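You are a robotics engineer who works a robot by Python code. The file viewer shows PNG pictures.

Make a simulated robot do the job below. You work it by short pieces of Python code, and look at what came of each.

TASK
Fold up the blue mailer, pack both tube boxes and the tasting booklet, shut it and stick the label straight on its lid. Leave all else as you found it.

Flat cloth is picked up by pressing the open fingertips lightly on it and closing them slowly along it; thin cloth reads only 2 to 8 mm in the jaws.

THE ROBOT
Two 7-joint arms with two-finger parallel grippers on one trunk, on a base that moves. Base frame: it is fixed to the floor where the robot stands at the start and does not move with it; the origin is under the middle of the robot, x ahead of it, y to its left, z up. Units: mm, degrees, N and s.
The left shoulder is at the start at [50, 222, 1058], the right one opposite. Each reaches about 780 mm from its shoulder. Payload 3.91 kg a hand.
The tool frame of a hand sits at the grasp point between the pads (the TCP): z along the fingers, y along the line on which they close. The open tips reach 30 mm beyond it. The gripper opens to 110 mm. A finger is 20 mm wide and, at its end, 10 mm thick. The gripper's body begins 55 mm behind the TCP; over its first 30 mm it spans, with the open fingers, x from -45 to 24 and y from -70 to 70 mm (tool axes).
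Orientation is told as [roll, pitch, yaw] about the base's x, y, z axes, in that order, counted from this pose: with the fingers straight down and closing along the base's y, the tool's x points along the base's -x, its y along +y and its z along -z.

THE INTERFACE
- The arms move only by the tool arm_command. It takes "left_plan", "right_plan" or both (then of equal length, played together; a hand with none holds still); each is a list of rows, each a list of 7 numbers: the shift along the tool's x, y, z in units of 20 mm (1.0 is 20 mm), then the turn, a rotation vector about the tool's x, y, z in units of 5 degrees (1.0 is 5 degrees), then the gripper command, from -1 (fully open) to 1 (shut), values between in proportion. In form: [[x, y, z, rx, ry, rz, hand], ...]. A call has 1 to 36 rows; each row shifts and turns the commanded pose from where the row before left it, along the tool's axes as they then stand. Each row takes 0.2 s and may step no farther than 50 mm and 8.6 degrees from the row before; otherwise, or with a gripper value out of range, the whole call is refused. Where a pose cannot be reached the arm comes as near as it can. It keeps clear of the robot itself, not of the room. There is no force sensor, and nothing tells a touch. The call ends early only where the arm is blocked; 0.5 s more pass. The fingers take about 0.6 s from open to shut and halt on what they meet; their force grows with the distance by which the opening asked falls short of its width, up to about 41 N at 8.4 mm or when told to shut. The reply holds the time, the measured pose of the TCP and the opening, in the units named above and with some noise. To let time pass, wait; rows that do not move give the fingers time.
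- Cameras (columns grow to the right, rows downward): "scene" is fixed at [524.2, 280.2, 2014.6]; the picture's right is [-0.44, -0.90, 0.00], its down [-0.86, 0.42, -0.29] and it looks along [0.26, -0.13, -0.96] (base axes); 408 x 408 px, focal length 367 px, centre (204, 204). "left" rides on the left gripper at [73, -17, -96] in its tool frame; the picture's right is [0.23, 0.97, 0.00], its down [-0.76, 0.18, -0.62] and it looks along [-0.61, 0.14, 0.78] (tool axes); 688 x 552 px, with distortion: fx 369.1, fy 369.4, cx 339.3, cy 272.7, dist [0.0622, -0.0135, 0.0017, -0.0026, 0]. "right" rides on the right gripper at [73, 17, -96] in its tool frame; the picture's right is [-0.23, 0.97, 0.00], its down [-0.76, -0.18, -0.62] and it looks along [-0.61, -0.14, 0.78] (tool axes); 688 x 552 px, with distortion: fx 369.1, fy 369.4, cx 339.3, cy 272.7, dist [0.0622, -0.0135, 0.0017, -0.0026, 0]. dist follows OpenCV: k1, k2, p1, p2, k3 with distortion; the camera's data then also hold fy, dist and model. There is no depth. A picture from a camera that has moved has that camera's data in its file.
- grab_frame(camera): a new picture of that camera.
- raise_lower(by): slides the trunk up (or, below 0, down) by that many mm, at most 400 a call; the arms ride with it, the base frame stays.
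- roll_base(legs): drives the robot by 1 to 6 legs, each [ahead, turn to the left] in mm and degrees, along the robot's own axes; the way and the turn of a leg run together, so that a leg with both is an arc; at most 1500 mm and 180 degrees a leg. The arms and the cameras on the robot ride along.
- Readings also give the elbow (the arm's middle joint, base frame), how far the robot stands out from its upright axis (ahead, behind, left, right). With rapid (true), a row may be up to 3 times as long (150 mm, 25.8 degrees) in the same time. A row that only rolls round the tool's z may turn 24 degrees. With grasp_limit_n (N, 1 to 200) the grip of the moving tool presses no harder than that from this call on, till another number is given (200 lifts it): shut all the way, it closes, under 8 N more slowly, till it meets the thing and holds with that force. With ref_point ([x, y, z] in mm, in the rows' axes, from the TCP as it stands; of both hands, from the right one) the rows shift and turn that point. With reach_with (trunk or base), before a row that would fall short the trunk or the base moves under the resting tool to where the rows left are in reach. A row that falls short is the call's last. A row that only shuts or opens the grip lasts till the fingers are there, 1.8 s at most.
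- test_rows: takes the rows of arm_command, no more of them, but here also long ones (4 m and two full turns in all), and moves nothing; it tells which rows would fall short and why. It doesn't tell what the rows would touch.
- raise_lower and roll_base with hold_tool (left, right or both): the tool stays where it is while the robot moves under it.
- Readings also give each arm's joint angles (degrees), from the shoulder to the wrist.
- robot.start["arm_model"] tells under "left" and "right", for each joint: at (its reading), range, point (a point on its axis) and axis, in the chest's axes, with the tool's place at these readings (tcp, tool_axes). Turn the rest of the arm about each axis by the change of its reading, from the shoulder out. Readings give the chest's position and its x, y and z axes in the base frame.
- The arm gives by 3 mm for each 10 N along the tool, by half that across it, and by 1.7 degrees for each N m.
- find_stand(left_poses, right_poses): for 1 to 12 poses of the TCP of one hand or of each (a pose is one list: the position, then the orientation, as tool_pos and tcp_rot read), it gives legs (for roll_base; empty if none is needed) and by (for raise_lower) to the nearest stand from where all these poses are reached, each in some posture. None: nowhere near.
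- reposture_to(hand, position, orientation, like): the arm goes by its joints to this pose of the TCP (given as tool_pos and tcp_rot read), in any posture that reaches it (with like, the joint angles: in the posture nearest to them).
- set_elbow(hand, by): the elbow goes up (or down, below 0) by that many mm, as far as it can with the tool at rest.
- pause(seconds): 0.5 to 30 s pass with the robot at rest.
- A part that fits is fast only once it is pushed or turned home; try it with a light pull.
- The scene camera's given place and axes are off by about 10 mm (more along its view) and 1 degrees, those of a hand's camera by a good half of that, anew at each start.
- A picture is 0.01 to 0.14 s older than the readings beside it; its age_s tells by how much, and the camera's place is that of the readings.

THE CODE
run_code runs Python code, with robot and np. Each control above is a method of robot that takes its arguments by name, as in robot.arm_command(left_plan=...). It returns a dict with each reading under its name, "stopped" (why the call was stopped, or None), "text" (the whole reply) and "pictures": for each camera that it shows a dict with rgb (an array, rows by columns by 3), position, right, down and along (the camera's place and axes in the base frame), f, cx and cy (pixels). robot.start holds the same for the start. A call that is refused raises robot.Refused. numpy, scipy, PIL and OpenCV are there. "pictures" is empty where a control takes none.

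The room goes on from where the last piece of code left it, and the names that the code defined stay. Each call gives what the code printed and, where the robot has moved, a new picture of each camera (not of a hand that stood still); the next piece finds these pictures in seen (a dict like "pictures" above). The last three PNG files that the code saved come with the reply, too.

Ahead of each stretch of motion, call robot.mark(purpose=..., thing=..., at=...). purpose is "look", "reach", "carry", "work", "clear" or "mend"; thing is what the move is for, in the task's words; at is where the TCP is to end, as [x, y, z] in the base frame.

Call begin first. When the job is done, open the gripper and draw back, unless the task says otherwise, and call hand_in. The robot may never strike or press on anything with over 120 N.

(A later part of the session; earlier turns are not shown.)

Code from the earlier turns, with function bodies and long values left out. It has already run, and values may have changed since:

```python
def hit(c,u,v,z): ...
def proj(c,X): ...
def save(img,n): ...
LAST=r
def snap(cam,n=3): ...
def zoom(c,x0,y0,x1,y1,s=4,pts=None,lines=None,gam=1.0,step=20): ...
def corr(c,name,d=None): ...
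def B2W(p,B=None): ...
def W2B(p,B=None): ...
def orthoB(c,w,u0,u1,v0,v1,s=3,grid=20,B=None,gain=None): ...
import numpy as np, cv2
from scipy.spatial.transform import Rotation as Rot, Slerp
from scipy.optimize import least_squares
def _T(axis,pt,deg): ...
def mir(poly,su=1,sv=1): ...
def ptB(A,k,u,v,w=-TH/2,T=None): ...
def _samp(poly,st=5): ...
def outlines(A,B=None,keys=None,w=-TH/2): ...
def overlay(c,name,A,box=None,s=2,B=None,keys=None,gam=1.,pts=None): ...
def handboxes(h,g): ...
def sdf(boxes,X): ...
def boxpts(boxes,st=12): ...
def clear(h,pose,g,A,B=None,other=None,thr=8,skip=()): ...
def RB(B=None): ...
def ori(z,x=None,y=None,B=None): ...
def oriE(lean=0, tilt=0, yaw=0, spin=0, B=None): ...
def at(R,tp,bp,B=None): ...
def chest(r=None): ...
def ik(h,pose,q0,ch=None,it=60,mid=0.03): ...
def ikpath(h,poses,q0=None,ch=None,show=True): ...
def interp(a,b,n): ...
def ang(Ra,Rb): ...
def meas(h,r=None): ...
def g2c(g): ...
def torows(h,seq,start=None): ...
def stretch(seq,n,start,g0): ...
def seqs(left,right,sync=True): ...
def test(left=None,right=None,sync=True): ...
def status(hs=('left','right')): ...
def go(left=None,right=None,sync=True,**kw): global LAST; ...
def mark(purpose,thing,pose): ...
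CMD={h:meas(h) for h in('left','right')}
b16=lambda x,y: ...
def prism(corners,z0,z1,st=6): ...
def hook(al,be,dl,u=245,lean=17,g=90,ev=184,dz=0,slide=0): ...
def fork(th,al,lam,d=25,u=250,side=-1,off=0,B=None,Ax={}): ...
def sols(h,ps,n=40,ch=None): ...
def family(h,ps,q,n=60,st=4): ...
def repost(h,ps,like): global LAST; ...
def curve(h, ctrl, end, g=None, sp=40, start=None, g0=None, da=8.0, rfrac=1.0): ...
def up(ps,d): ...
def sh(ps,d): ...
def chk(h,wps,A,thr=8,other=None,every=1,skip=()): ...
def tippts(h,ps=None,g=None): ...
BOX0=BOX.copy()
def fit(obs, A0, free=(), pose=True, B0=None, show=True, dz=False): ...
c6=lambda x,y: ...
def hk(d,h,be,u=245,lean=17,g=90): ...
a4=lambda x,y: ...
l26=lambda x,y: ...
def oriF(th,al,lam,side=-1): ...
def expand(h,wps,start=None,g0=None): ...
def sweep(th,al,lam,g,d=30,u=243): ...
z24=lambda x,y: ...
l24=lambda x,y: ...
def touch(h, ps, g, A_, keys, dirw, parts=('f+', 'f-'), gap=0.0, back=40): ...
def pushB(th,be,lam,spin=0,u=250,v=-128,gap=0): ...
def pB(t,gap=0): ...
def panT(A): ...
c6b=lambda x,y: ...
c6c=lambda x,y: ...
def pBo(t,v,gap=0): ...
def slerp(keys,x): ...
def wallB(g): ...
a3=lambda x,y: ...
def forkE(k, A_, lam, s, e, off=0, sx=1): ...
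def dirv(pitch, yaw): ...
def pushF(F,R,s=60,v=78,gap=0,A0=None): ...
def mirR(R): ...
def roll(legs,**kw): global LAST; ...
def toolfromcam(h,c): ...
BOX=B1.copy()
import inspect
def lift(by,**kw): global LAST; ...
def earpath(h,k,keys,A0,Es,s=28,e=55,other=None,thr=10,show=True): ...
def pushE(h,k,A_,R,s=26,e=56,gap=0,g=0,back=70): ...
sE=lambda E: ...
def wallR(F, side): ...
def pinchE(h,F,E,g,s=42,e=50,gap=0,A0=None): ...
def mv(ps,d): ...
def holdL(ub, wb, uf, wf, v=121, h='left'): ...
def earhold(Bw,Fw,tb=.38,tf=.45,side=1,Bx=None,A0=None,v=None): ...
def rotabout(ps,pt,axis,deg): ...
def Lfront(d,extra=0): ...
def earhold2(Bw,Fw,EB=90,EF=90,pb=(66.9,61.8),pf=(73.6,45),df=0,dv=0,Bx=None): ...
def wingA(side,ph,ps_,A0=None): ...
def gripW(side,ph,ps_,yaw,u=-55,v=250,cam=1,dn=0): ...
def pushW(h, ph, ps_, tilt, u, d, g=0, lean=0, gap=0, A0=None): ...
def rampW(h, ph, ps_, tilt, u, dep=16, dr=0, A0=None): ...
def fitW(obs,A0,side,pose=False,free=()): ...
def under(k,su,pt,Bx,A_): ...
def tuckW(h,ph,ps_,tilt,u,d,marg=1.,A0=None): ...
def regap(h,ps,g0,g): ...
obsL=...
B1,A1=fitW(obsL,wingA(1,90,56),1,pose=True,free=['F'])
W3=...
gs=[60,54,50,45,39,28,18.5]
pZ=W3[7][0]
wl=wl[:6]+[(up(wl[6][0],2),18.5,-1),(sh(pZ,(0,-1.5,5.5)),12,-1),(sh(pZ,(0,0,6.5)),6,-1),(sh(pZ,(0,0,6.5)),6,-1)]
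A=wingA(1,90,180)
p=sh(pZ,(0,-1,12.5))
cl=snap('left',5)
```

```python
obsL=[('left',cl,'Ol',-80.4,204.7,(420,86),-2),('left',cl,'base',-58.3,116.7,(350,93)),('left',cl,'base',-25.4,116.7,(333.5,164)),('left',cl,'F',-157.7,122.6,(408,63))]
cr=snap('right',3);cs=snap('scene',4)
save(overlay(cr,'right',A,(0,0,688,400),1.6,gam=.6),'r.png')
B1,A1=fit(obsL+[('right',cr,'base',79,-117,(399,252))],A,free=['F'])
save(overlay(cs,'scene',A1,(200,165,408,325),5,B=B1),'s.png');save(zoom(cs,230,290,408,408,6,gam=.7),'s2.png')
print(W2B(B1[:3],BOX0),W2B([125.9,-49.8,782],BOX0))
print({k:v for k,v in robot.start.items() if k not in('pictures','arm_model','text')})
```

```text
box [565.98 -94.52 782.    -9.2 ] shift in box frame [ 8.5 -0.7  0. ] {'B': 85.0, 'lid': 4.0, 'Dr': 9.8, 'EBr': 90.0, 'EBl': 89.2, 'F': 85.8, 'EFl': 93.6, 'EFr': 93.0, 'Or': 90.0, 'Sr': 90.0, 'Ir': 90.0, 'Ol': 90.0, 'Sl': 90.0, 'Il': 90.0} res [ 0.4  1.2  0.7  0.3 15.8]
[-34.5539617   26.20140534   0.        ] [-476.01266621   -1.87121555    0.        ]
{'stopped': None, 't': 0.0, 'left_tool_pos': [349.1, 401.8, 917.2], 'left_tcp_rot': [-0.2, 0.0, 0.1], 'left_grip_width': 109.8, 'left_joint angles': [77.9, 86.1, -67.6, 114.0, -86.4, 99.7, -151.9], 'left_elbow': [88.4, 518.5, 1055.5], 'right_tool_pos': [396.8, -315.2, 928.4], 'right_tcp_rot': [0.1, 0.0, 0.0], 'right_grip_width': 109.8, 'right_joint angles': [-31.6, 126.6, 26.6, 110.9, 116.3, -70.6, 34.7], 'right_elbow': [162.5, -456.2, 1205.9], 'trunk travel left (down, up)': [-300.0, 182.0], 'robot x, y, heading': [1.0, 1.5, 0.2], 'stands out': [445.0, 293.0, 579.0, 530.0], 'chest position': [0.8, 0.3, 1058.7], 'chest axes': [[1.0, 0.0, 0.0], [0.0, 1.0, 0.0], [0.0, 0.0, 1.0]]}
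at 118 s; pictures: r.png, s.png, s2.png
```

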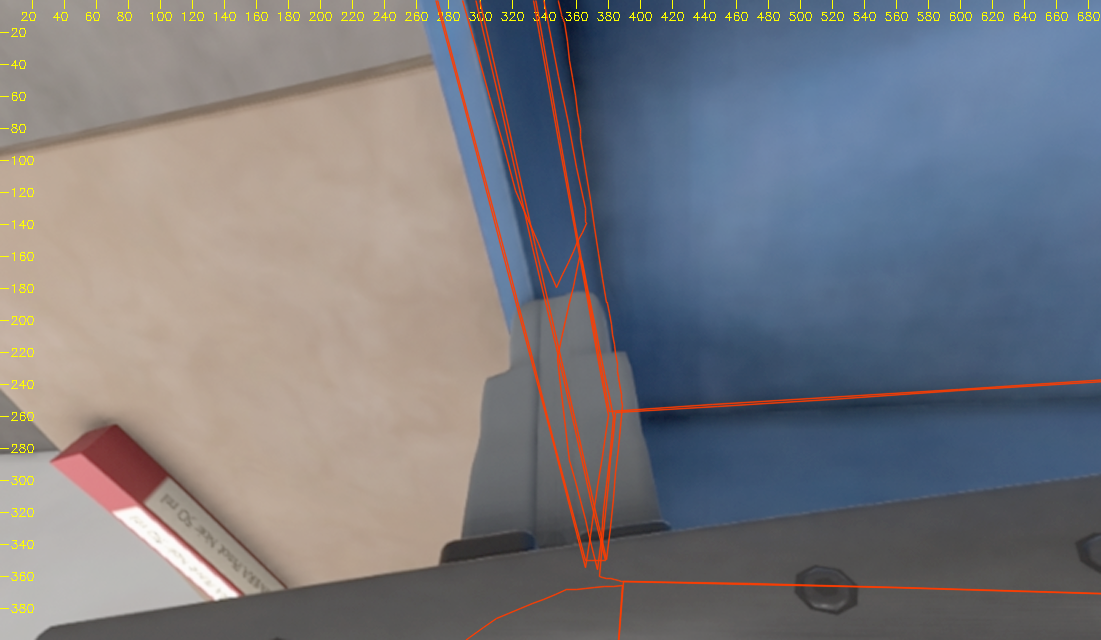

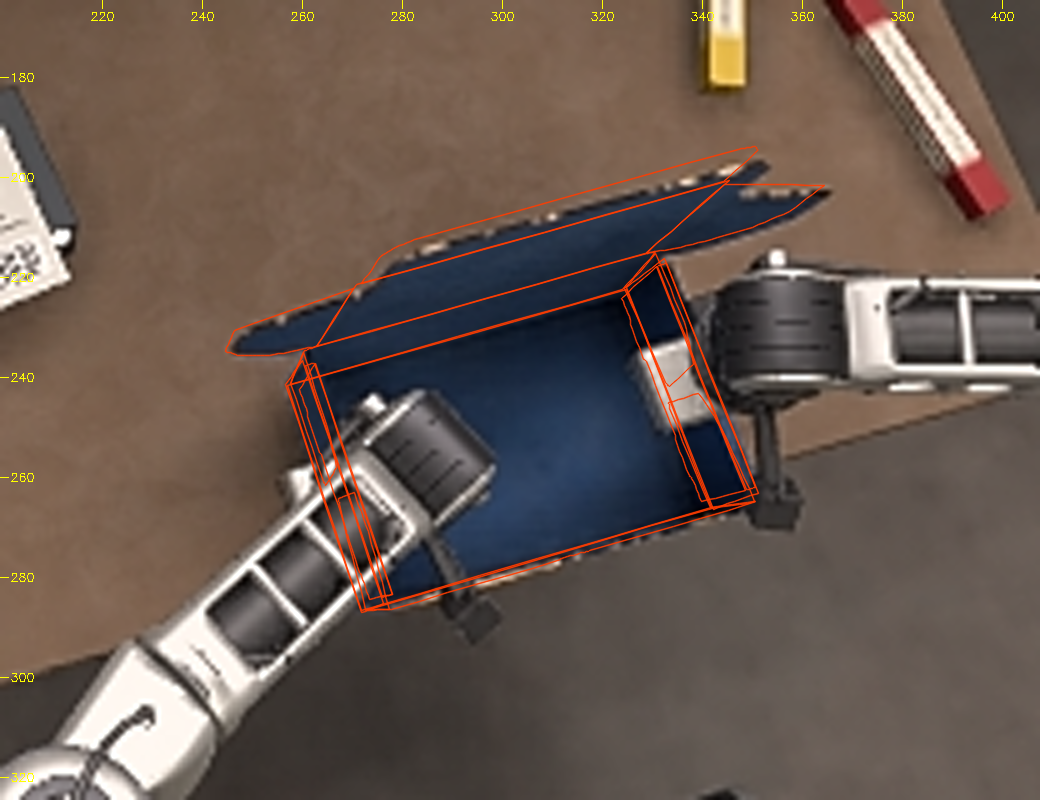

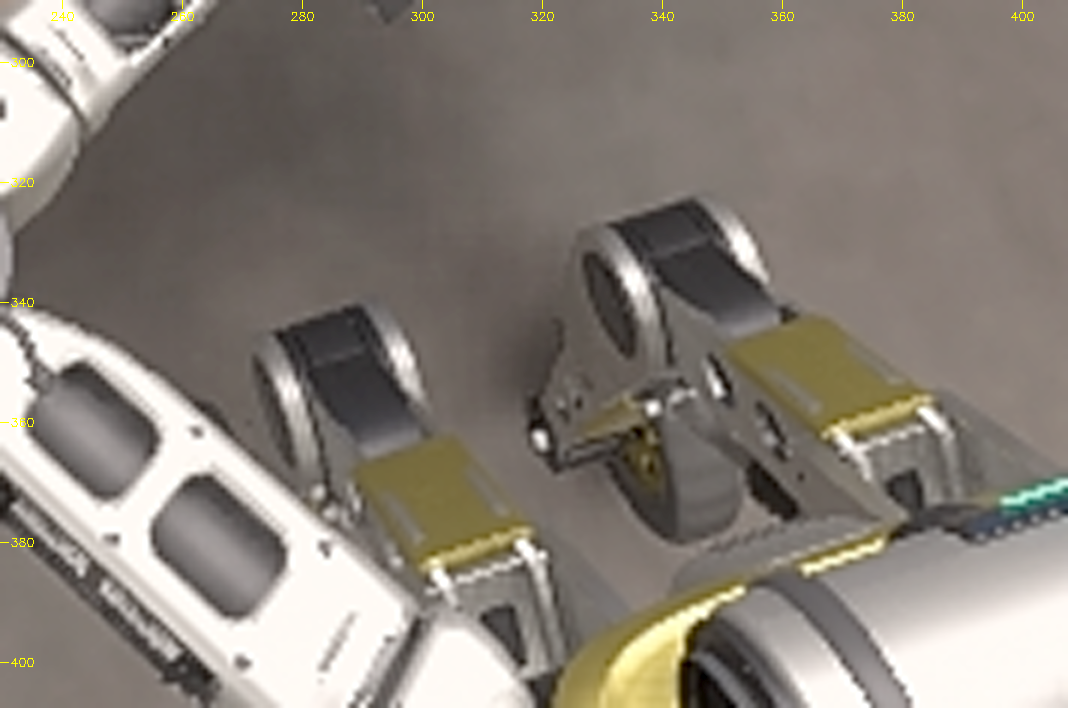

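```python
c=corr(cs,'scene');bx,by,bh=LAST['robot x, y, heading'];hd=np.radians(bh);ax=np.array([np.cos(hd),np.sin(hd),0]);lf=np.array([-np.sin(hd),np.cos(hd),0])
def kres(x,pl,pr):
    m=np.array([bx,by,0])+ax*x[0]+[0,0,x[1]]
    return np.r_[proj(c,m+lf*x[2])[0]-pl,proj(c,m-lf*x[2])[0]-pr]
for nm,pl,pr in[('knee front',(283,343),(338,325)),('thigh top',(308,381),(376,359))]:
    s=least_squares(kres,[250,400,130],args=(np.array(pl),np.array(pr)));print(nm,s.x.round(),s.fun.round(1))
save(zoom(cs,40,195,115,260,13,gam=.8),'b.png')
cs0=cs
for px in[(50.5,221),(92.5,207.5),(98.5,233.5),(55.5,248)]: print(W2B(hit(c,px,785),BOX0).round(1))
```

```text
knee front [151. 475. 118.] [ 0.  0. -0. -0.]
thigh top [ 45. 709. 121.] [ 0.2  0.5 -0.2 -0.5]
Traceback (most recent call last):
  File "code127", line 10, in <module>
    for px in[(50.5,221),(92.5,207.5),(98.5,233.5),(55.5,248)]: print(W2B(hit(c,px,785),BOX0).round(1))
                                                                          ~~~^^^^^^^^^^
TypeError: hit() missing 1 required positional argument: 'z'
at 118 s; pictures: b.png
```

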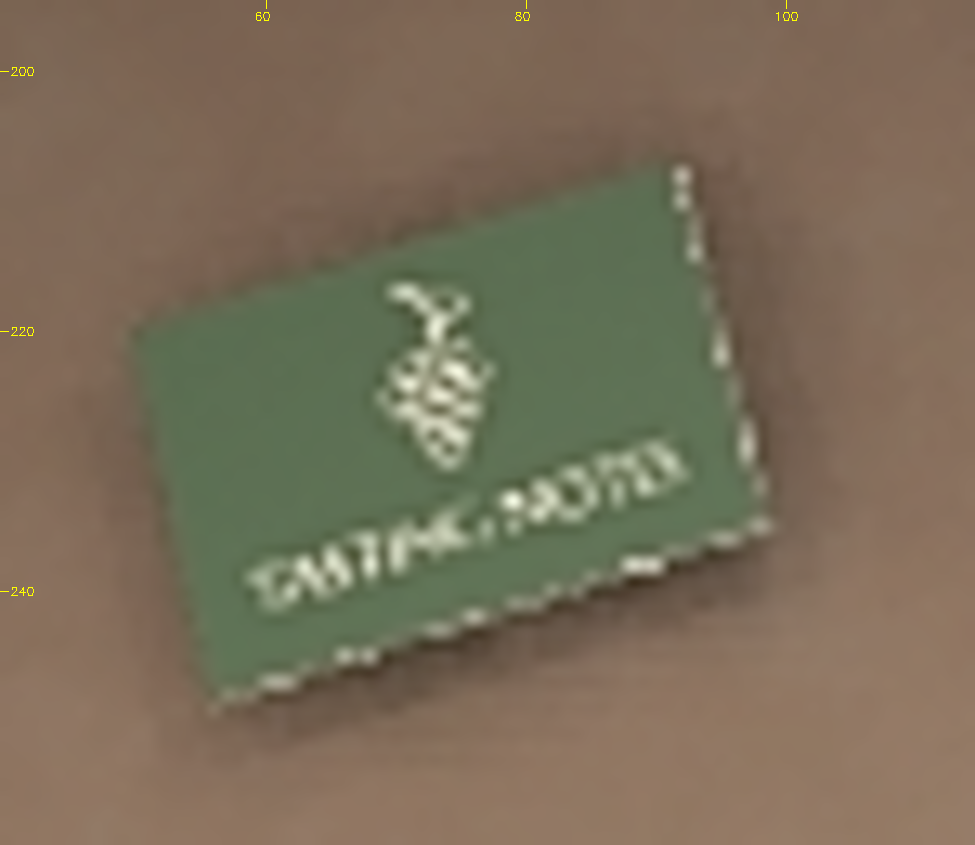

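```python
BK=np.array([W2B(hit(c,*px,785),BOX0) for px in[(49.5,220),(91.3,206.5),(97.5,234.5),(55.3,248.3)]]);print(BK.round(1),np.linalg.norm(BK-np.roll(BK,1,0),axis=1).round(1))
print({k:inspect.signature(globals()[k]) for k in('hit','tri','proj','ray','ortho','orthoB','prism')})
def chestAt(u0,v0,hd,z):
    p=B2W([u0,v0,0],BOX0);h=BOX0[3]+hd-.5;return (np.array([p[0]-3,p[1]+1,z]),Rot.from_euler('z',h,degrees=True).as_matrix())
def graspT(u0,v0,axh,slant,w,camsign=-1):
    # table frame: long axis at heading axh, fingers slanted along it, camera on the near (-1) or far (+1) side
    a=np.array([np.cos(np.radians(axh)),np.sin(np.radians(axh)),0]);z=a*np.sin(np.radians(slant))+[0,0,-np.cos(np.radians(slant))]
    x=(a*np.cos(np.radians(slant))+[0,0,np.sin(np.radians(slant))])*camsign
    return at(ori(z,x=x,B=BOX0),(0,0,30),[u0,v0,w],B=BOX0)
qR=np.array(LAST['right_joint angles']);qL=np.array(LAST['left_joint angles'])
for st in[(-300,230,-4,1020),(-310,220,-5,1020),(-300,230,-4,1060)]:
    ch=chestAt(*st);print(st)
    for nm,h,ps,q in[('yel','right',graspT(252,-250,-21,15,4),qR),('red','right',graspT(120,-346,9,10,4),qR),('red0','right',graspT(120,-346,9,0,4),qR),('book','left',graspT(*BK.mean(0)[:2],90,15,0),qL),('book0','left',graspT(*BK.mean(0)[:2],90,0,0),qL)]:
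        q,e=ik(h,ps,q,ch);print('  ',nm,q.round(),round(e,1))
```

```text
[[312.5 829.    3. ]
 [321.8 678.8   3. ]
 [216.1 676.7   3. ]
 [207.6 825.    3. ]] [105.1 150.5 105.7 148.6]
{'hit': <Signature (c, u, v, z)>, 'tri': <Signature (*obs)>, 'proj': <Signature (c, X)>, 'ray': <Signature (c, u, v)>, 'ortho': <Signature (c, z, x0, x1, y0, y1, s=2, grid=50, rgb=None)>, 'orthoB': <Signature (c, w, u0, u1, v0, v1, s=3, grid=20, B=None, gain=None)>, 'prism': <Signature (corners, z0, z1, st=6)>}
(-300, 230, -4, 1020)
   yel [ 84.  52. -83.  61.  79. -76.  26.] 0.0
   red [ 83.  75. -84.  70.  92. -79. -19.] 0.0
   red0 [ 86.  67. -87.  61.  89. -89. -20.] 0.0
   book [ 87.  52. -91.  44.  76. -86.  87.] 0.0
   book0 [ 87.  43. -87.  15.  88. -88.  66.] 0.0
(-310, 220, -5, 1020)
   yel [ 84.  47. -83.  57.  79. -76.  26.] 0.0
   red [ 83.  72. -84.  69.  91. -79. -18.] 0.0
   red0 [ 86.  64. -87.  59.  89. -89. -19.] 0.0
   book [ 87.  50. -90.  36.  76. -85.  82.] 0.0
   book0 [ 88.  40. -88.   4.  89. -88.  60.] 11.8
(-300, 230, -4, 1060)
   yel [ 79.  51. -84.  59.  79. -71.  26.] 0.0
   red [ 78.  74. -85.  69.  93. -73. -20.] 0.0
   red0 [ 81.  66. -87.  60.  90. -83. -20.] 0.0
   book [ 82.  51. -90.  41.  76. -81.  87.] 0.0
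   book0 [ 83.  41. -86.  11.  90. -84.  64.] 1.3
at 118 s; pictures: none, as the robot has not moved
```

```python
BOX[:]=[565.0,-94.5,782,-10.3]
BT=BOX.copy();BT[:3]=B2W([118,108,0],BOX0);BT[3]=BOX0[3]-3
def carry(ps,Ba,Bb):
    Q=Rot.from_euler('z',Bb[3]-Ba[3],degrees=True).as_matrix();return (Bb[:3]+Q@(ps[0]-Ba[:3]),Q@ps[1])
Ls=carry(CMD['left'],BOX,BT)
def robotpt(ah,lf_,w):
    bx,by,bh=LAST['robot x, y, heading'];h=np.radians(bh);return np.array([bx+ah*np.cos(h)-lf_*np.sin(h),by+ah*np.sin(h)+lf_*np.cos(h),782+w])
RT=(robotpt(295,-265,185),oriE(yaw=-5))
r1=up(CMD['right'],40)
wr=[(r1,0,-1)]+curve('right',[r1[0]+[-20,-20,40]],RT,60,sp=35,start=r1)
c0=CMD['left'];mid=lambda t:interp(c0,Ls,20)[int(t*20)-1]
wl=[(c0,6,-2)]+[(mid(t),6,-1) for t in(.1,.3,.5,.7,.9)]+[(up(Ls,-2),6,-1),(up(Ls,-8),6,-1)]
test(left=wl,right=wr,sync=False)
mark('carry','mailer, slid onto the table',Ls)
go(left=wl,right=wr,sync=False)
BOX[:]=BT
cl=snap('left',4);cs=snap('scene',4);cr=snap('right',3)
save(overlay(cl,'left',A,(0,0,688,400),1.6,gam=.6),'l.png');save(overlay(cs,'scene',A,(160,120,368,290),5),'s.png');save(zoom(cr,0,0,688,400,1.6),'r.png')
```

```text
9 rows: every row is in reach
left joints allow a turn about the tool's z of: [190.0, -150.0]
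right joints allow a turn about the tool's z of: [100.0, -230.0]
t 120.9 rows 9
left tcpB [134.6 206.   72.7] meas-cmd [ 0.7 -0.3  6.1] rot [-0.2 -0.1 -0. ] g 9.0 q [74.6, 23.1, -90.4, 46.1, 84.3, -75.4, 20.9]
right tcpB [-134.1 -291.1  186.5] meas-cmd [ 1.8 -2.   1.5] rot [-0. -0.  0.] g 59.5 q [75.3, 75.2, -82.5, 135.4, 82.6, -88.0, 66.7]
at 121 s; pictures: scene, right, left, l.png, s.png, r.png
```

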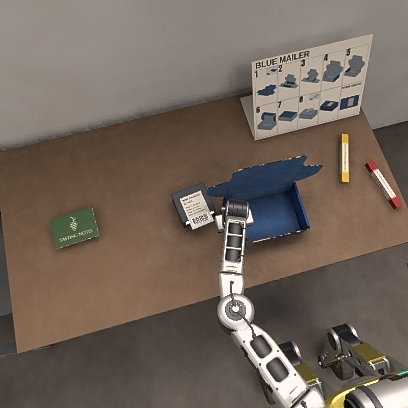

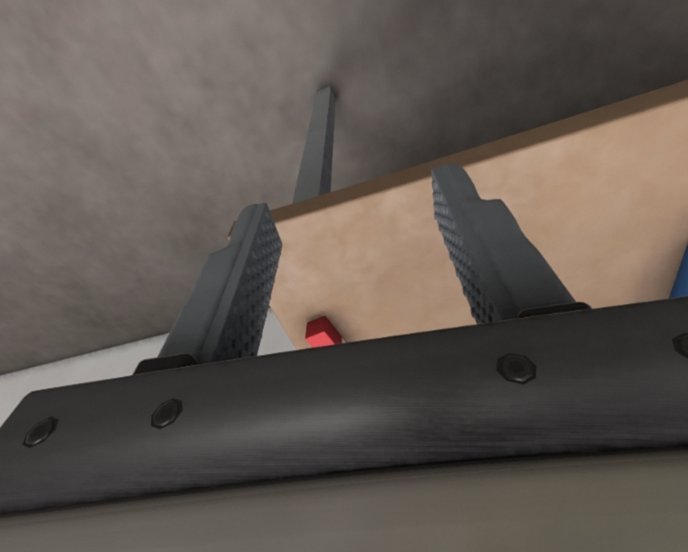

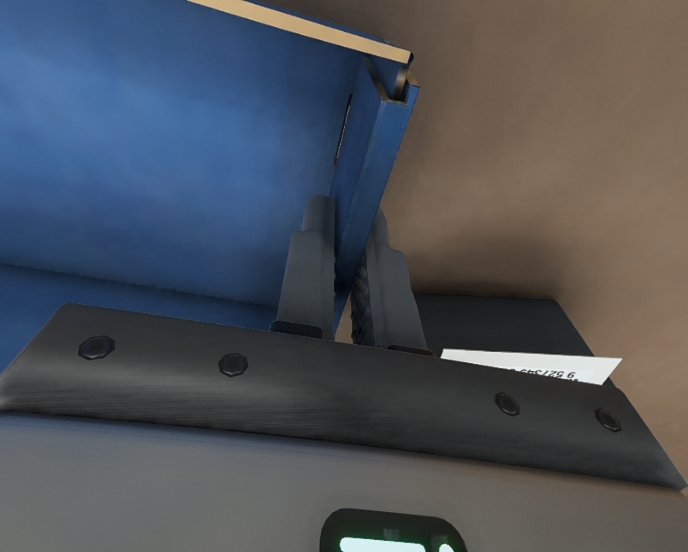

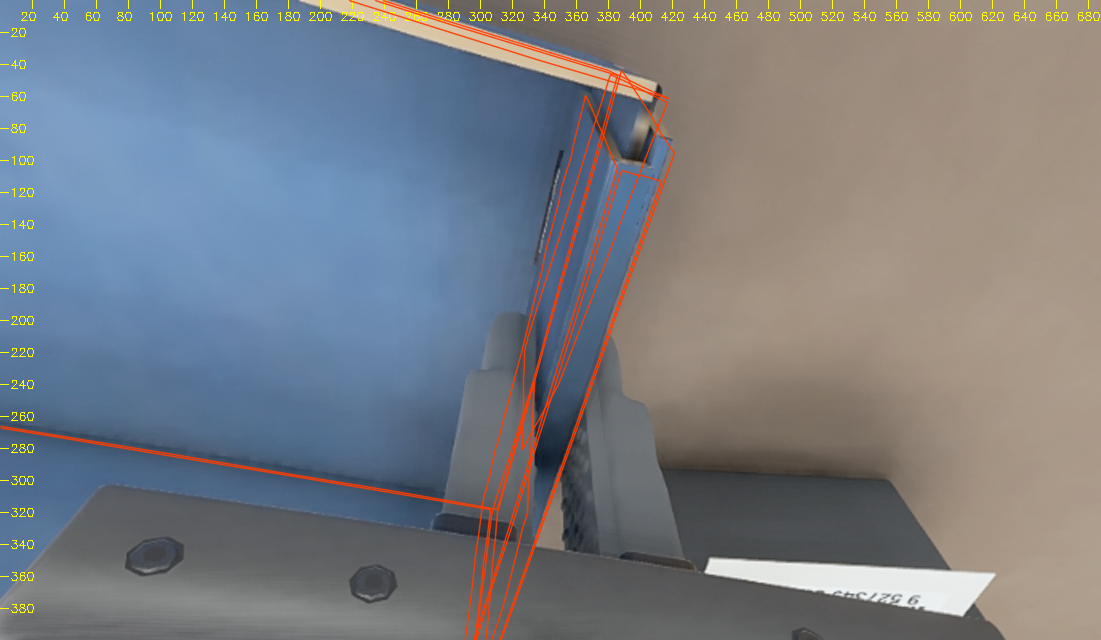

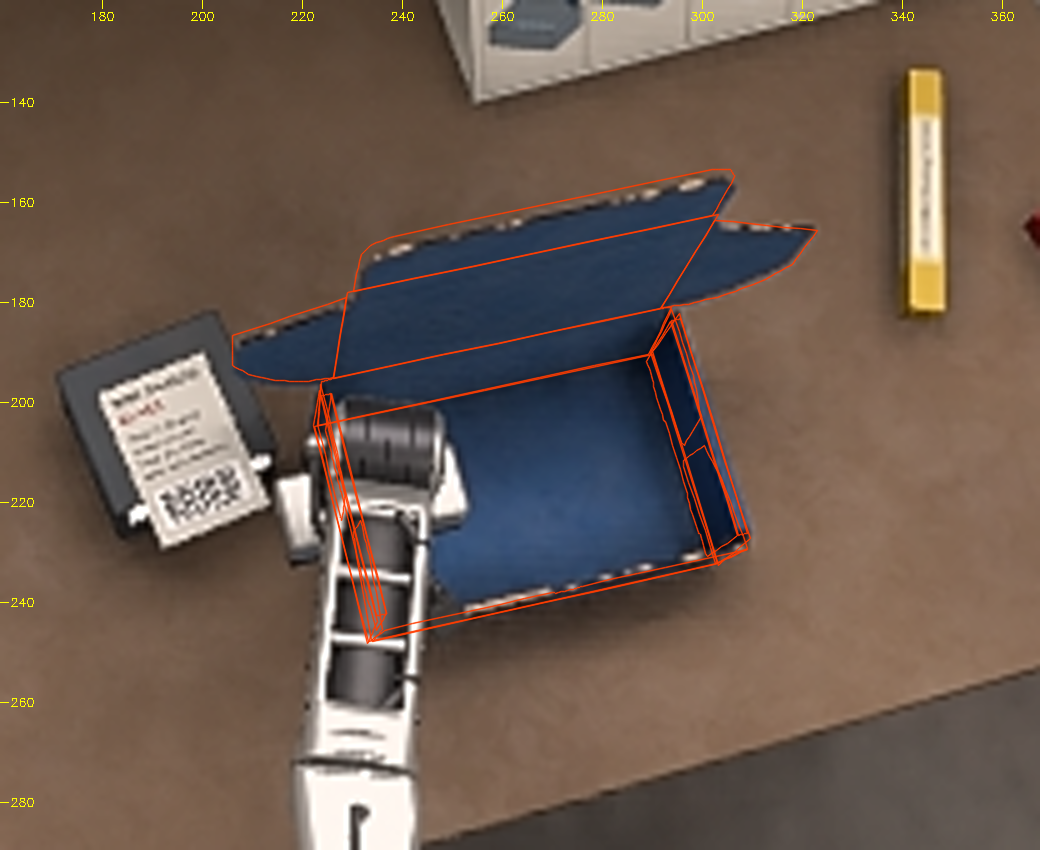

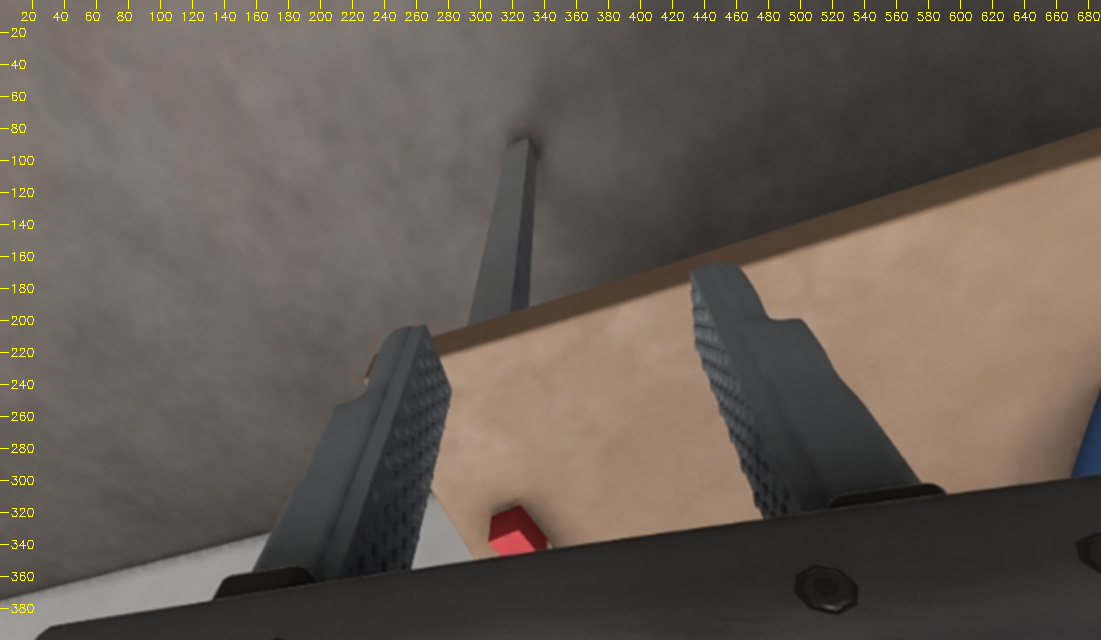

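```python
pm=meas('left');vw=W2B(pm[0])[1];print(vw)
Rp=oriE(tilt=10);pt=at(Rp,(0,0,30),[-4,vw-3.2,81.3])
p3=up(CMD['left'],6)
wl=[(up(p3,-3),12,-1),(p3,22,-1),(sh(p3,(5,-1,24)),22,-1),(sh(up(pt,9),(-3,3,0)),20,-1),(up(pt,8),0,-1),(up(pt,3),0,-1),(up(pt,-9),0,-2)]
for i,(ps,g) in enumerate(expand('left',wl)): print(i,W2B(ps[0]).round(),clear('left',ps,g,A,thr=5))
test(left=wl)
mark('work','top of the left side wall of the mailer',pt)
go(left=wl)
cl=snap('left',6);cs=snap('scene',6)
save(zoom(cl,220,0,460,300,3.5,gam=.45),'l1.png');save(zoom(cs,210,165,330,260,9,gam=.55),'s.png')
```

```text
121.01457594217808
0 [-23. 121.  70.] {'f+:Ol': 0.4, 'f+:Sl': 0.9, 'f-:EFl': 2.2, 'f-:Sl': 2.6, 'f-:Il': 2.1}
1 [-23. 121.  73.] {}
2 [-18. 120.  97.] {'f+:Ol': 4.4, 'f+:Sl': 4.9}
3 [-12. 118. 108.] {'f+:Ol': 4.2, 'f+:Sl': 4.6}
4 [ -7. 116. 120.] {}
5 [ -4. 113. 119.] {}
6 [ -4. 113. 114.] {'f+:Sl': 4.0, 'f+:Il': 4.4, 'f-:Sl': 4.0, 'f-:Il': 4.4}
7 [ -4. 113. 108.] {'f+:Ol': -0.2, 'f+:Sl': -1.9, 'f+:Il': -1.5, 'f-:Sl': 0.4, 'f-:Il': -0.2}
8 [ -4. 113. 102.] {'f+:EFl': 3.4, 'f+:Ol': -1.8, 'f+:Sl': -4.7, 'f+:Il': -2.8, 'f-:EFl': 3.4, 'f-:Sl': 1.4, 'f-:Il': -0.0}
9 rows: every row is in reach
left joints allow a turn about the tool's z of: [190.0, -150.0]
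t 123.1 rows 9
left tcpB [ -2.4 112.8 110.5] meas-cmd [1.6 0.2 8.7] rot [0.2 0.  0.1] g 0.0 q [80.4, 15.2, -96.1, 39.3, 81.2, -81.3, 22.9]
at 123 s; pictures: scene, left, l1.png, s.png
```

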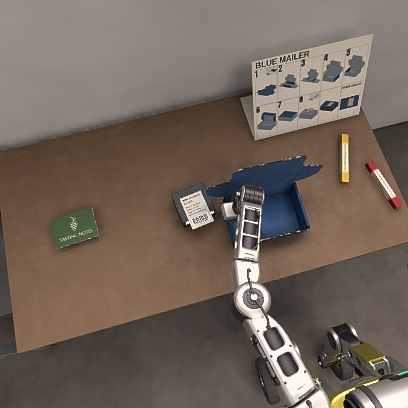

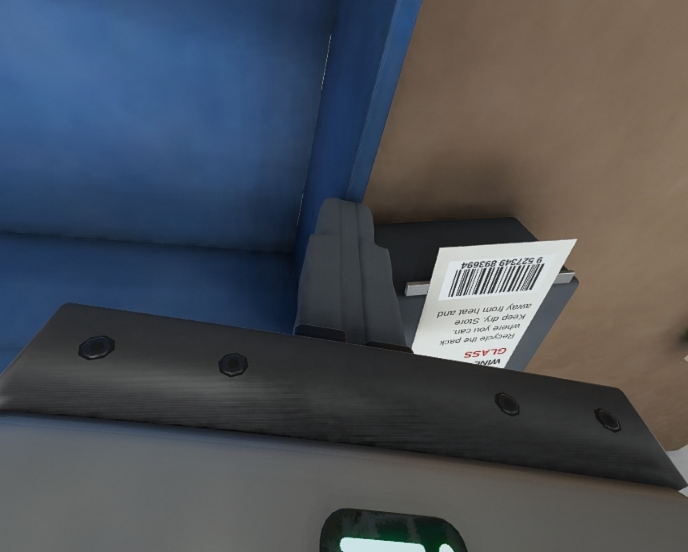

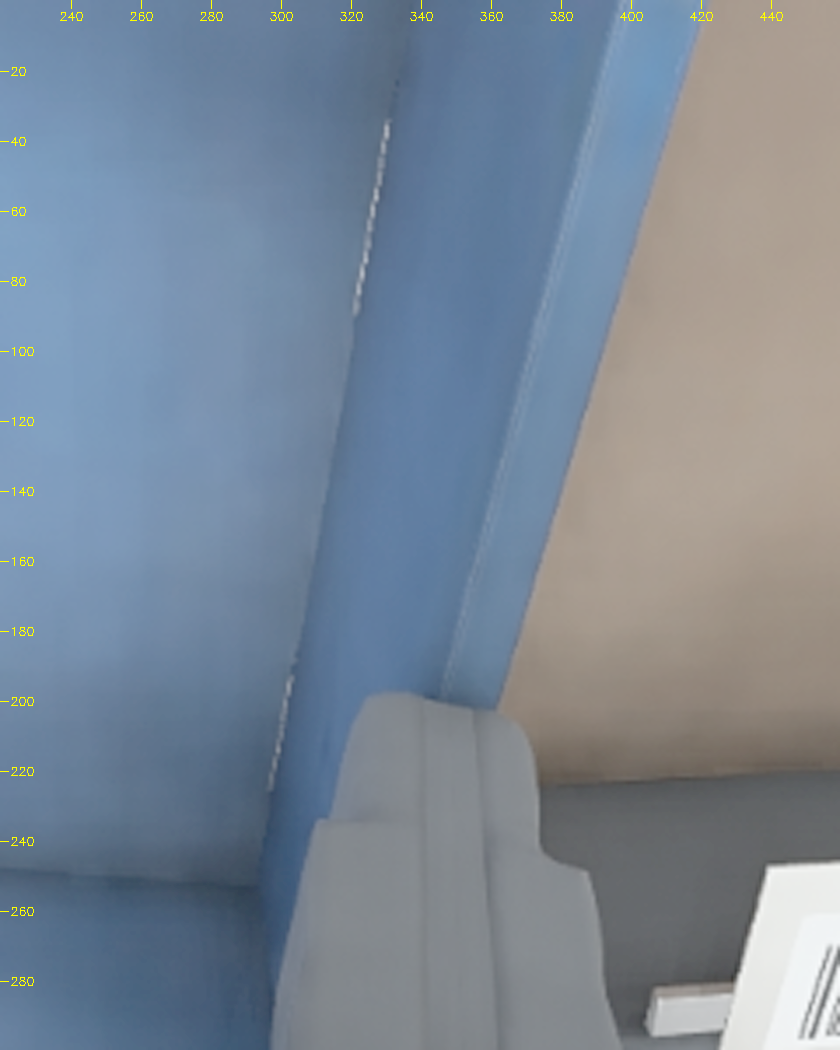

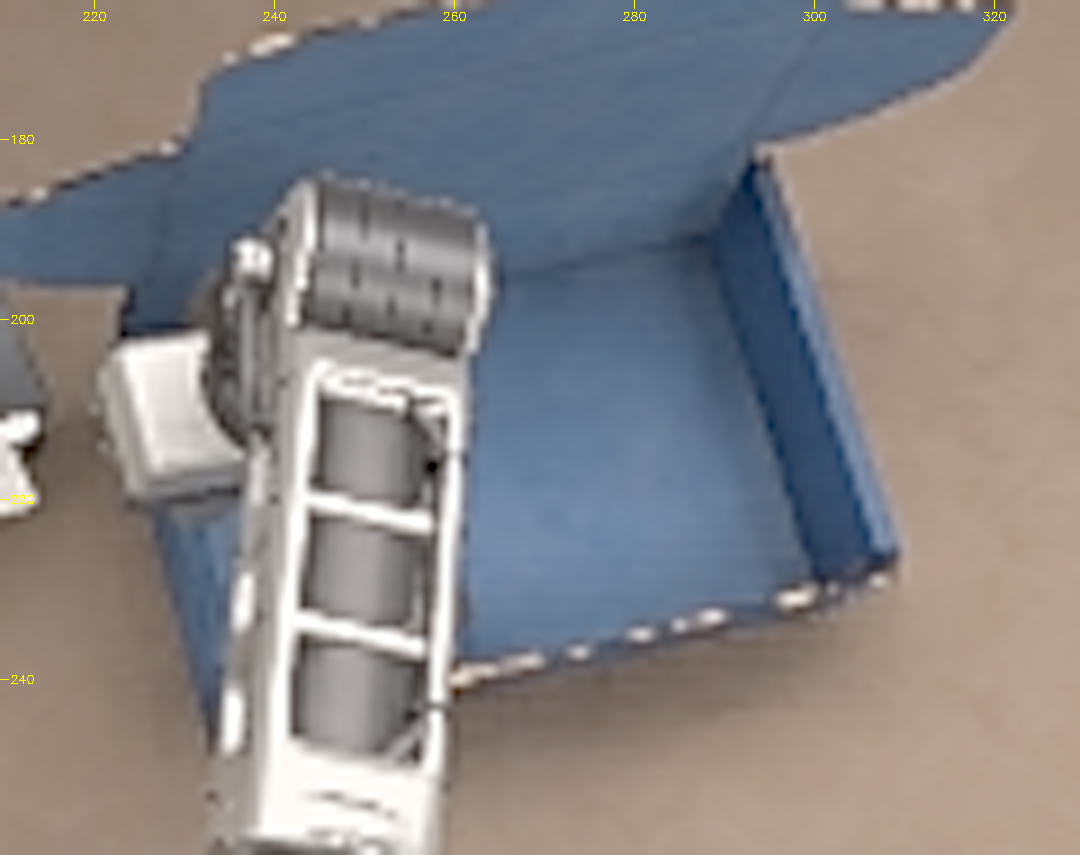

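```python
cl_lab2=cl
pc=B2W([-4,vw-3.6,81.3-9])
p2=rotabout(CMD['left'],pc,RB()[:,0],14);print(W2B(p2[0]),RB().T@p2[1][:,2])
test(left=[(p2,0,-2)])
go(left=[(p2,0,-2)])
cl=snap('left',6)
save(zoom(cl,180,0,460,300,3.5,gam=.45),'l1.png')
```

```text
[ -4.         105.60059494  99.80313249] [-2.68208628e-19  4.06736643e-01 -9.13545458e-01]
2 rows: every row is in reach
left joints allow a turn about the tool's z of: [200.0, -140.0]
t 123.9 rows 2
left tcpB [ -3.  104.9 107.1] meas-cmd [ 1.  -0.7  7.3] rot [ 0.5 -0.1  0. ] g 0.0 q [80.3, 7.4, -102.4, 34.9, 73.3, -85.3, 28.1]
at 124 s; pictures: scene, left, l1.png
```

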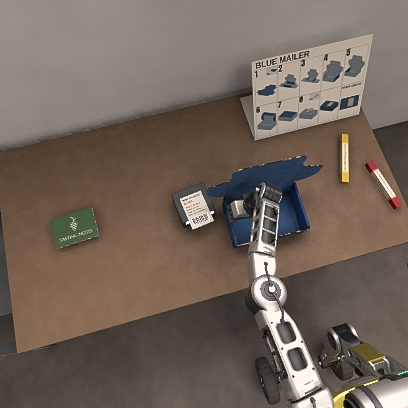

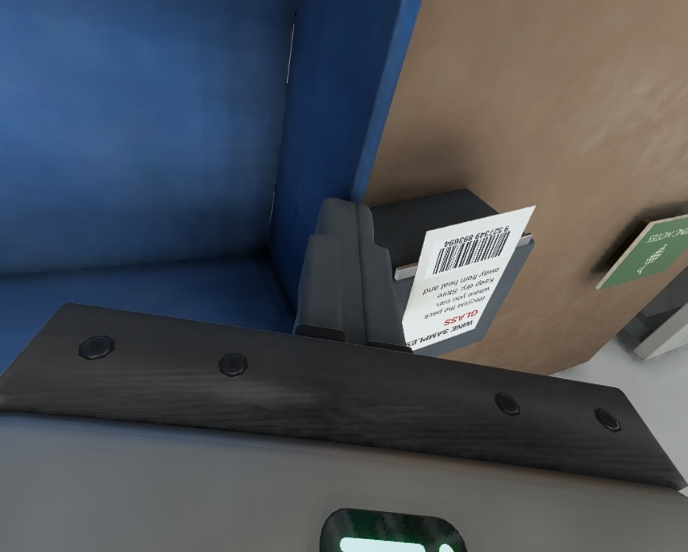

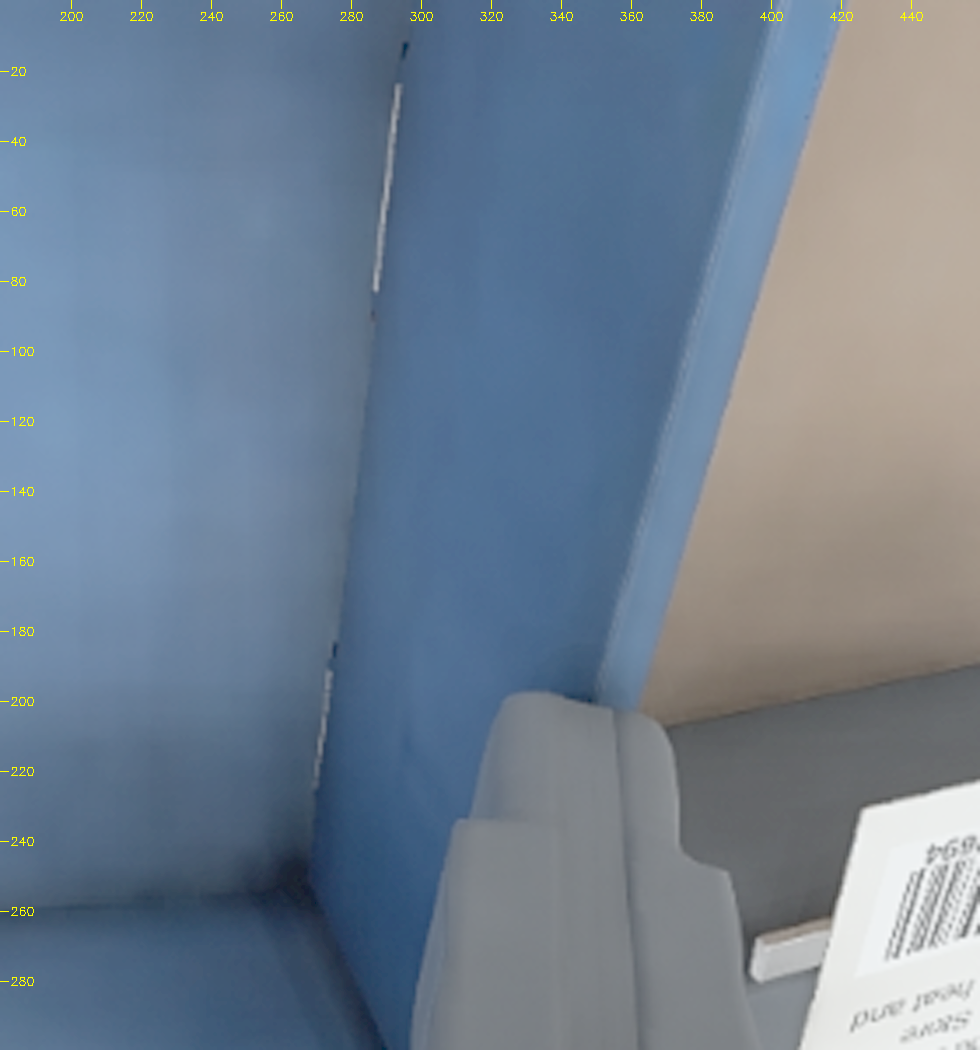

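```python
cl_lab3=cl
import matplotlib
def prof(c,y,x0,x1,hw=2,sl=0):
    im=c['rgb'].astype(float);return np.mean([[np.array([np.interp(x+sl*dy,np.arange(688),im[y+dy,:,k]) for k in range(3)]) for x in range(x0,x1)] for dy in range(-hw,hw+1)],0)
for nm,c,sl in(('10deg',cl_lab2,-.27),('24deg',cl_lab3,-.26)):
    for y,x0,x1 in((20,384,422),(170,345,380)):
        p=prof(c,y,x0,x1,3,sl);print(nm,y,x0,p[:,0].round().astype(int),'\n   b',p[:,2].round().astype(int))
for nm,c,y,x0,x1,sl in(('10deg',cl_lab2,60,318,334,-.16),('24deg',cl_lab3,55,282,298,-.115),('24slot',cl_lab3,15,288,303,-.115)):
    p=prof(c,y,x0,x1,10 if y>20 else 1,sl);print(nm,x0,p[:,0].round().astype(int),p[:,2].round().astype(int))
cs=snap('scene',12);save(zoom(cs,275,175,320,245,14,gam=.5),'s.png');save(zoom(cl_lab3,270,0,320,100,10,gam=.5),'l1.png')
```

```text
Traceback (most recent call last):
  File "code132", line 3, in <module>
    import matplotlib
ModuleNotFoundError: No module named 'matplotlib'
at 124 s; pictures: none, as the robot has not moved
```

```python
def prof(c,y,x0,x1,hw=2,sl=0):
    im=c['rgb'].astype(float);return np.mean([[np.array([np.interp(x+sl*dy,np.arange(688),im[y+dy,:,k]) for k in range(3)]) for x in range(x0,x1)] for dy in range(-hw,hw+1)],0)
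np.set_printoptions(linewidth=220)
for nm,c,sl in(('10deg',cl_lab2,-.27),('24deg',cl_lab3,-.26)):
    for y,x0,x1 in((20,384,422),(170,345,380)):
        p=prof(c,y,x0,x1,3,sl);print(nm,y,x0,p[:,0].round().astype(int),'\n   b',p[:,2].round().astype(int))
for nm,c,y,x0,x1,sl in(('10deg',cl_lab2,60,318,334,-.16),('24deg',cl_lab3,55,282,298,-.115),('24slot',cl_lab3,15,288,303,-.115)):
    p=prof(c,y,x0,x1,10 if y>20 else 1,sl);print(nm,x0,p[:,0].round().astype(int),p[:,2].round().astype(int))
cs=snap('scene',12);save(zoom(cs,275,175,320,245,14,gam=.5),'s.png');save(zoom(cl_lab3,270,0,320,100,10,gam=.5),'l1.png')
```

```text
10deg 20 384 [ 31  31  32  33  33  32  35  42  54  52  50  51  49  48  48  47  46  46  45  44  44  43  42  42  42  42  42  43  45  52  54  61  79  95  99 100 100 101] 
   b [ 86  84  84  84  84  85  91 103 119 123 126 129 127 126 126 126 127 128 129 130 131 132 131 130 129 128 126 124 124 127 118 102  90  80  73  71  70  71]
10deg 170 345 [29 29 28 28 28 28 30 36 42 40 39 38 36 37 37 38 39 40 40 41 41 41 41 41 42 45 59 87 94 94 94 95 95 95 96] 
   b [86 84 82 81 80 79 81 87 93 90 89 88 88 89 90 91 92 93 94 94 95 94 94 94 92 81 74 79 72 68 68 68 68 68 68]
24deg 20 384 [ 22  22  22  22  23  23  23  23  24  24  25  30  35  45  46  45  46  46  46  45  45  44  44  43  43  42  42  43  44  45  53  69  95 109 112 112 112 112] 
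   b [ 71  70  69  68  68  68  68  68  68  69  73  80  89 103 110 115 119 120 121 123 124 126 128 130 131 130 129 127 126 120 115 105  98  88  80  78  78  77]
24deg 170 345 [17 16 16 16 16 16 17 17 17 18 20 26 35 40 41 40 38 39 40 41 42 43 43 43 44 48 59 74 79 81 82 82 81 81 81] 
   b [64 63 61 61 60 60 59 59 59 60 63 69 80 87 91 92 92 94 95 97 98 99 99 99 96 88 77 69 61 59 58 58 58 58 58]
10deg 318 [34 33 33 33 33 32 32 41 65 38 24 25 25 25 26 27] [76 75 74 73 72 71 68 72 93 69 60 65 68 70 72 74]
24deg 282 [26 26 25 25 25 25 25 48 72 28 17 17 18 18 19 19] [62 61 60 59 58 56 52 70 93 54 49 54 57 59 60 62]
24slot 288 [18 18 18 18 18 18 12  4 15 17 16 17 18 17 17] [47 46 46 45 44 42 33 25 41 48 51 54 56 58 59]
at 124 s; pictures: s.png, l1.png
```

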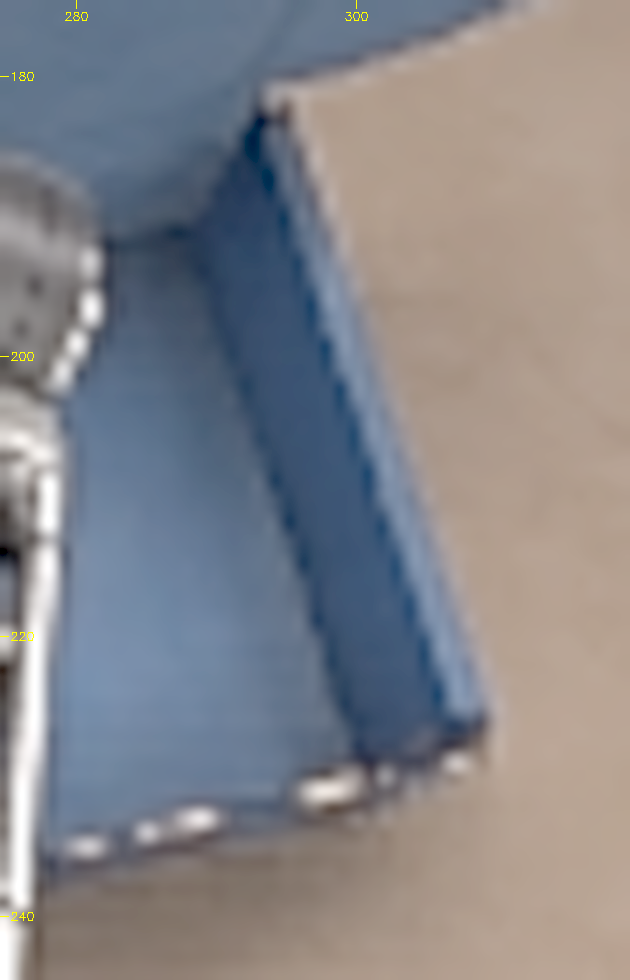

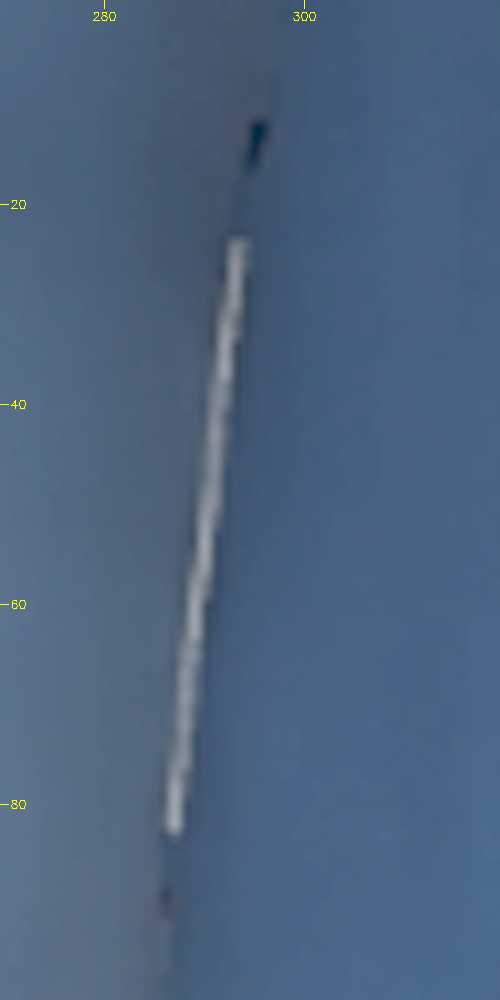

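```python
pv=(B2W([-8,vw,76]),oriE())
l1=up(CMD['left'],18)
wl=[(l1,0,-1)]+curve('left',[B2W([-6,vw-1,128])],up(pv,30),24,sp=20,start=l1,g0=0,rfrac=.8)+[(pv,22,-1)]
for i,(ps,g) in enumerate(expand('left',wl)): print(i,W2B(ps[0]).round(),round(g),clear('left',ps,g,A,thr=5))
test(left=wl+[(up(pv,-22),0,-3)])
```

```text
0 [ -4. 106. 118.] 0 {}
1 [ -5. 112. 121.] 8 {}
2 [ -6. 118. 119.] 15 {}
3 [ -7. 120. 113.] 22 {}
4 [ -8. 121. 106.] 24 {}
5 [ -8. 121.  76.] 22 {}
9 rows: every row is in reach
at 124 s; pictures: scene
```

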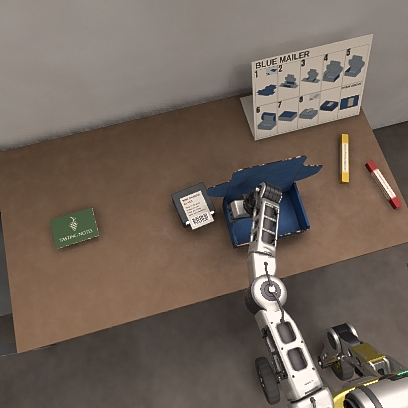

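```python
pv=(B2W([-8,vw,64]),oriE())
wl=[(l1,0,-1)]+curve('left',[B2W([-6,vw-3,124])],up(pv,54),26,sp=20,start=l1,g0=0,rfrac=.9)+[(pv,26,-2)]
mark('mend','left inner wall of the mailer, whose tabs stand on the lip of their slots',pv)
go(left=wl+[(pv,0,-1)],grasp_limit_n=14)
cl=snap('left',6)
save(zoom(cl,260,0,460,220,4.5,gam=.45),'l1.png')
```

```text
left joints allow a turn about the tool's z of: [180.0, -150.0]
t 127.7 rows 8
left tcpB [ -8.7 120.9  64.7] meas-cmd [-0.7 -0.1  0.7] rot [0.  0.  0.1] g 8.7 q [75.0, 18.4, -92.2, 37.3, 86.8, -74.4, 16.1]
at 128 s; pictures: scene, left, l1.png
```

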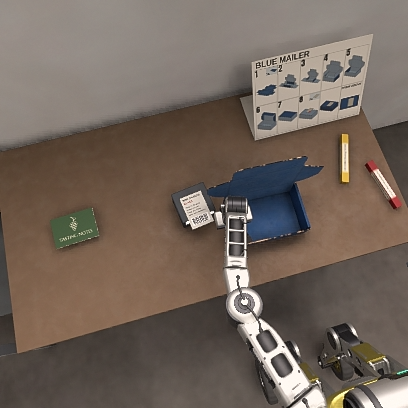

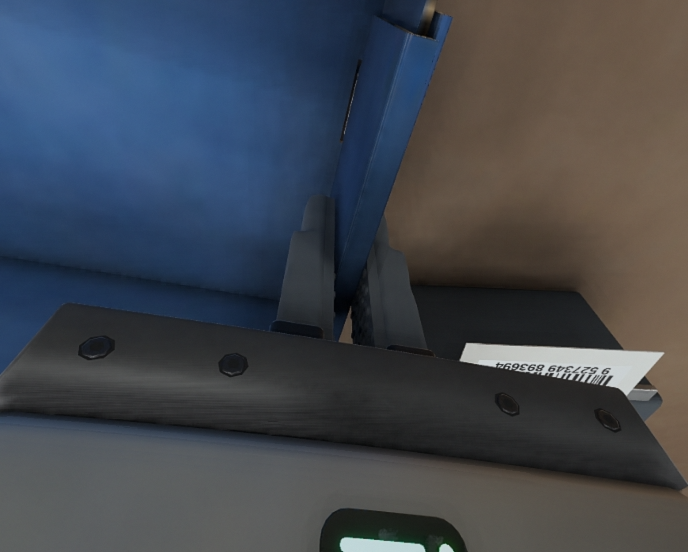

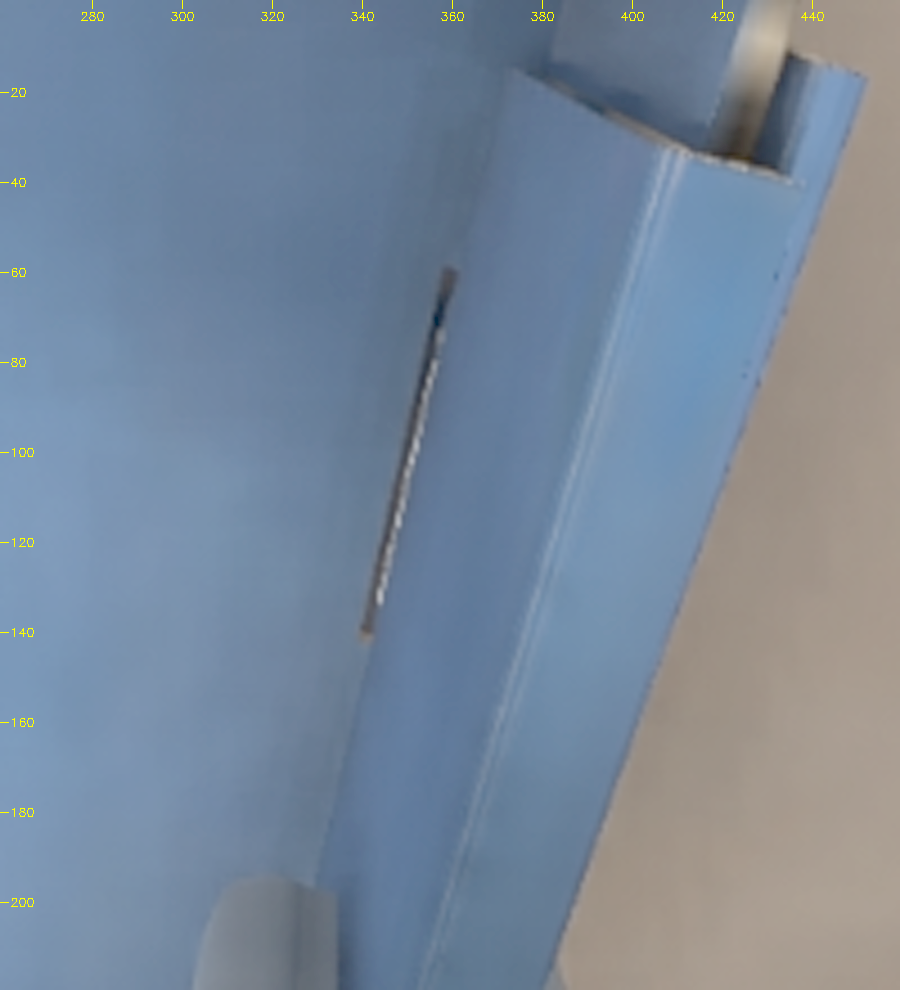

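```python
go(left=[(up(pv,-19),0,-4)],grasp_limit_n=11);print(LAST['text'][:80])
cl=snap('left',6)
save(zoom(cl,260,0,480,220,4.5,gam=.45),'l1.png')
```

```text
left joints allow a turn about the tool's z of: [180.0, -160.0]
t 128.9 rows 4
left tcpB [ -6.1 119.5  54.2] meas-cmd [ 1.9 -1.5  9.2] rot [-0.1 -0.4  0.3] g 9.2 q [73.6, 16.1, -91.5, 32.5, 86.5, -73.1, 13.7]
t: 128.9
left_tool_pos: [749.7, 79.2, 836.2]
left_tcp_rot: [-0.1, -0.4, -12.1]
l
at 129 s; pictures: scene, left, l1.png
```

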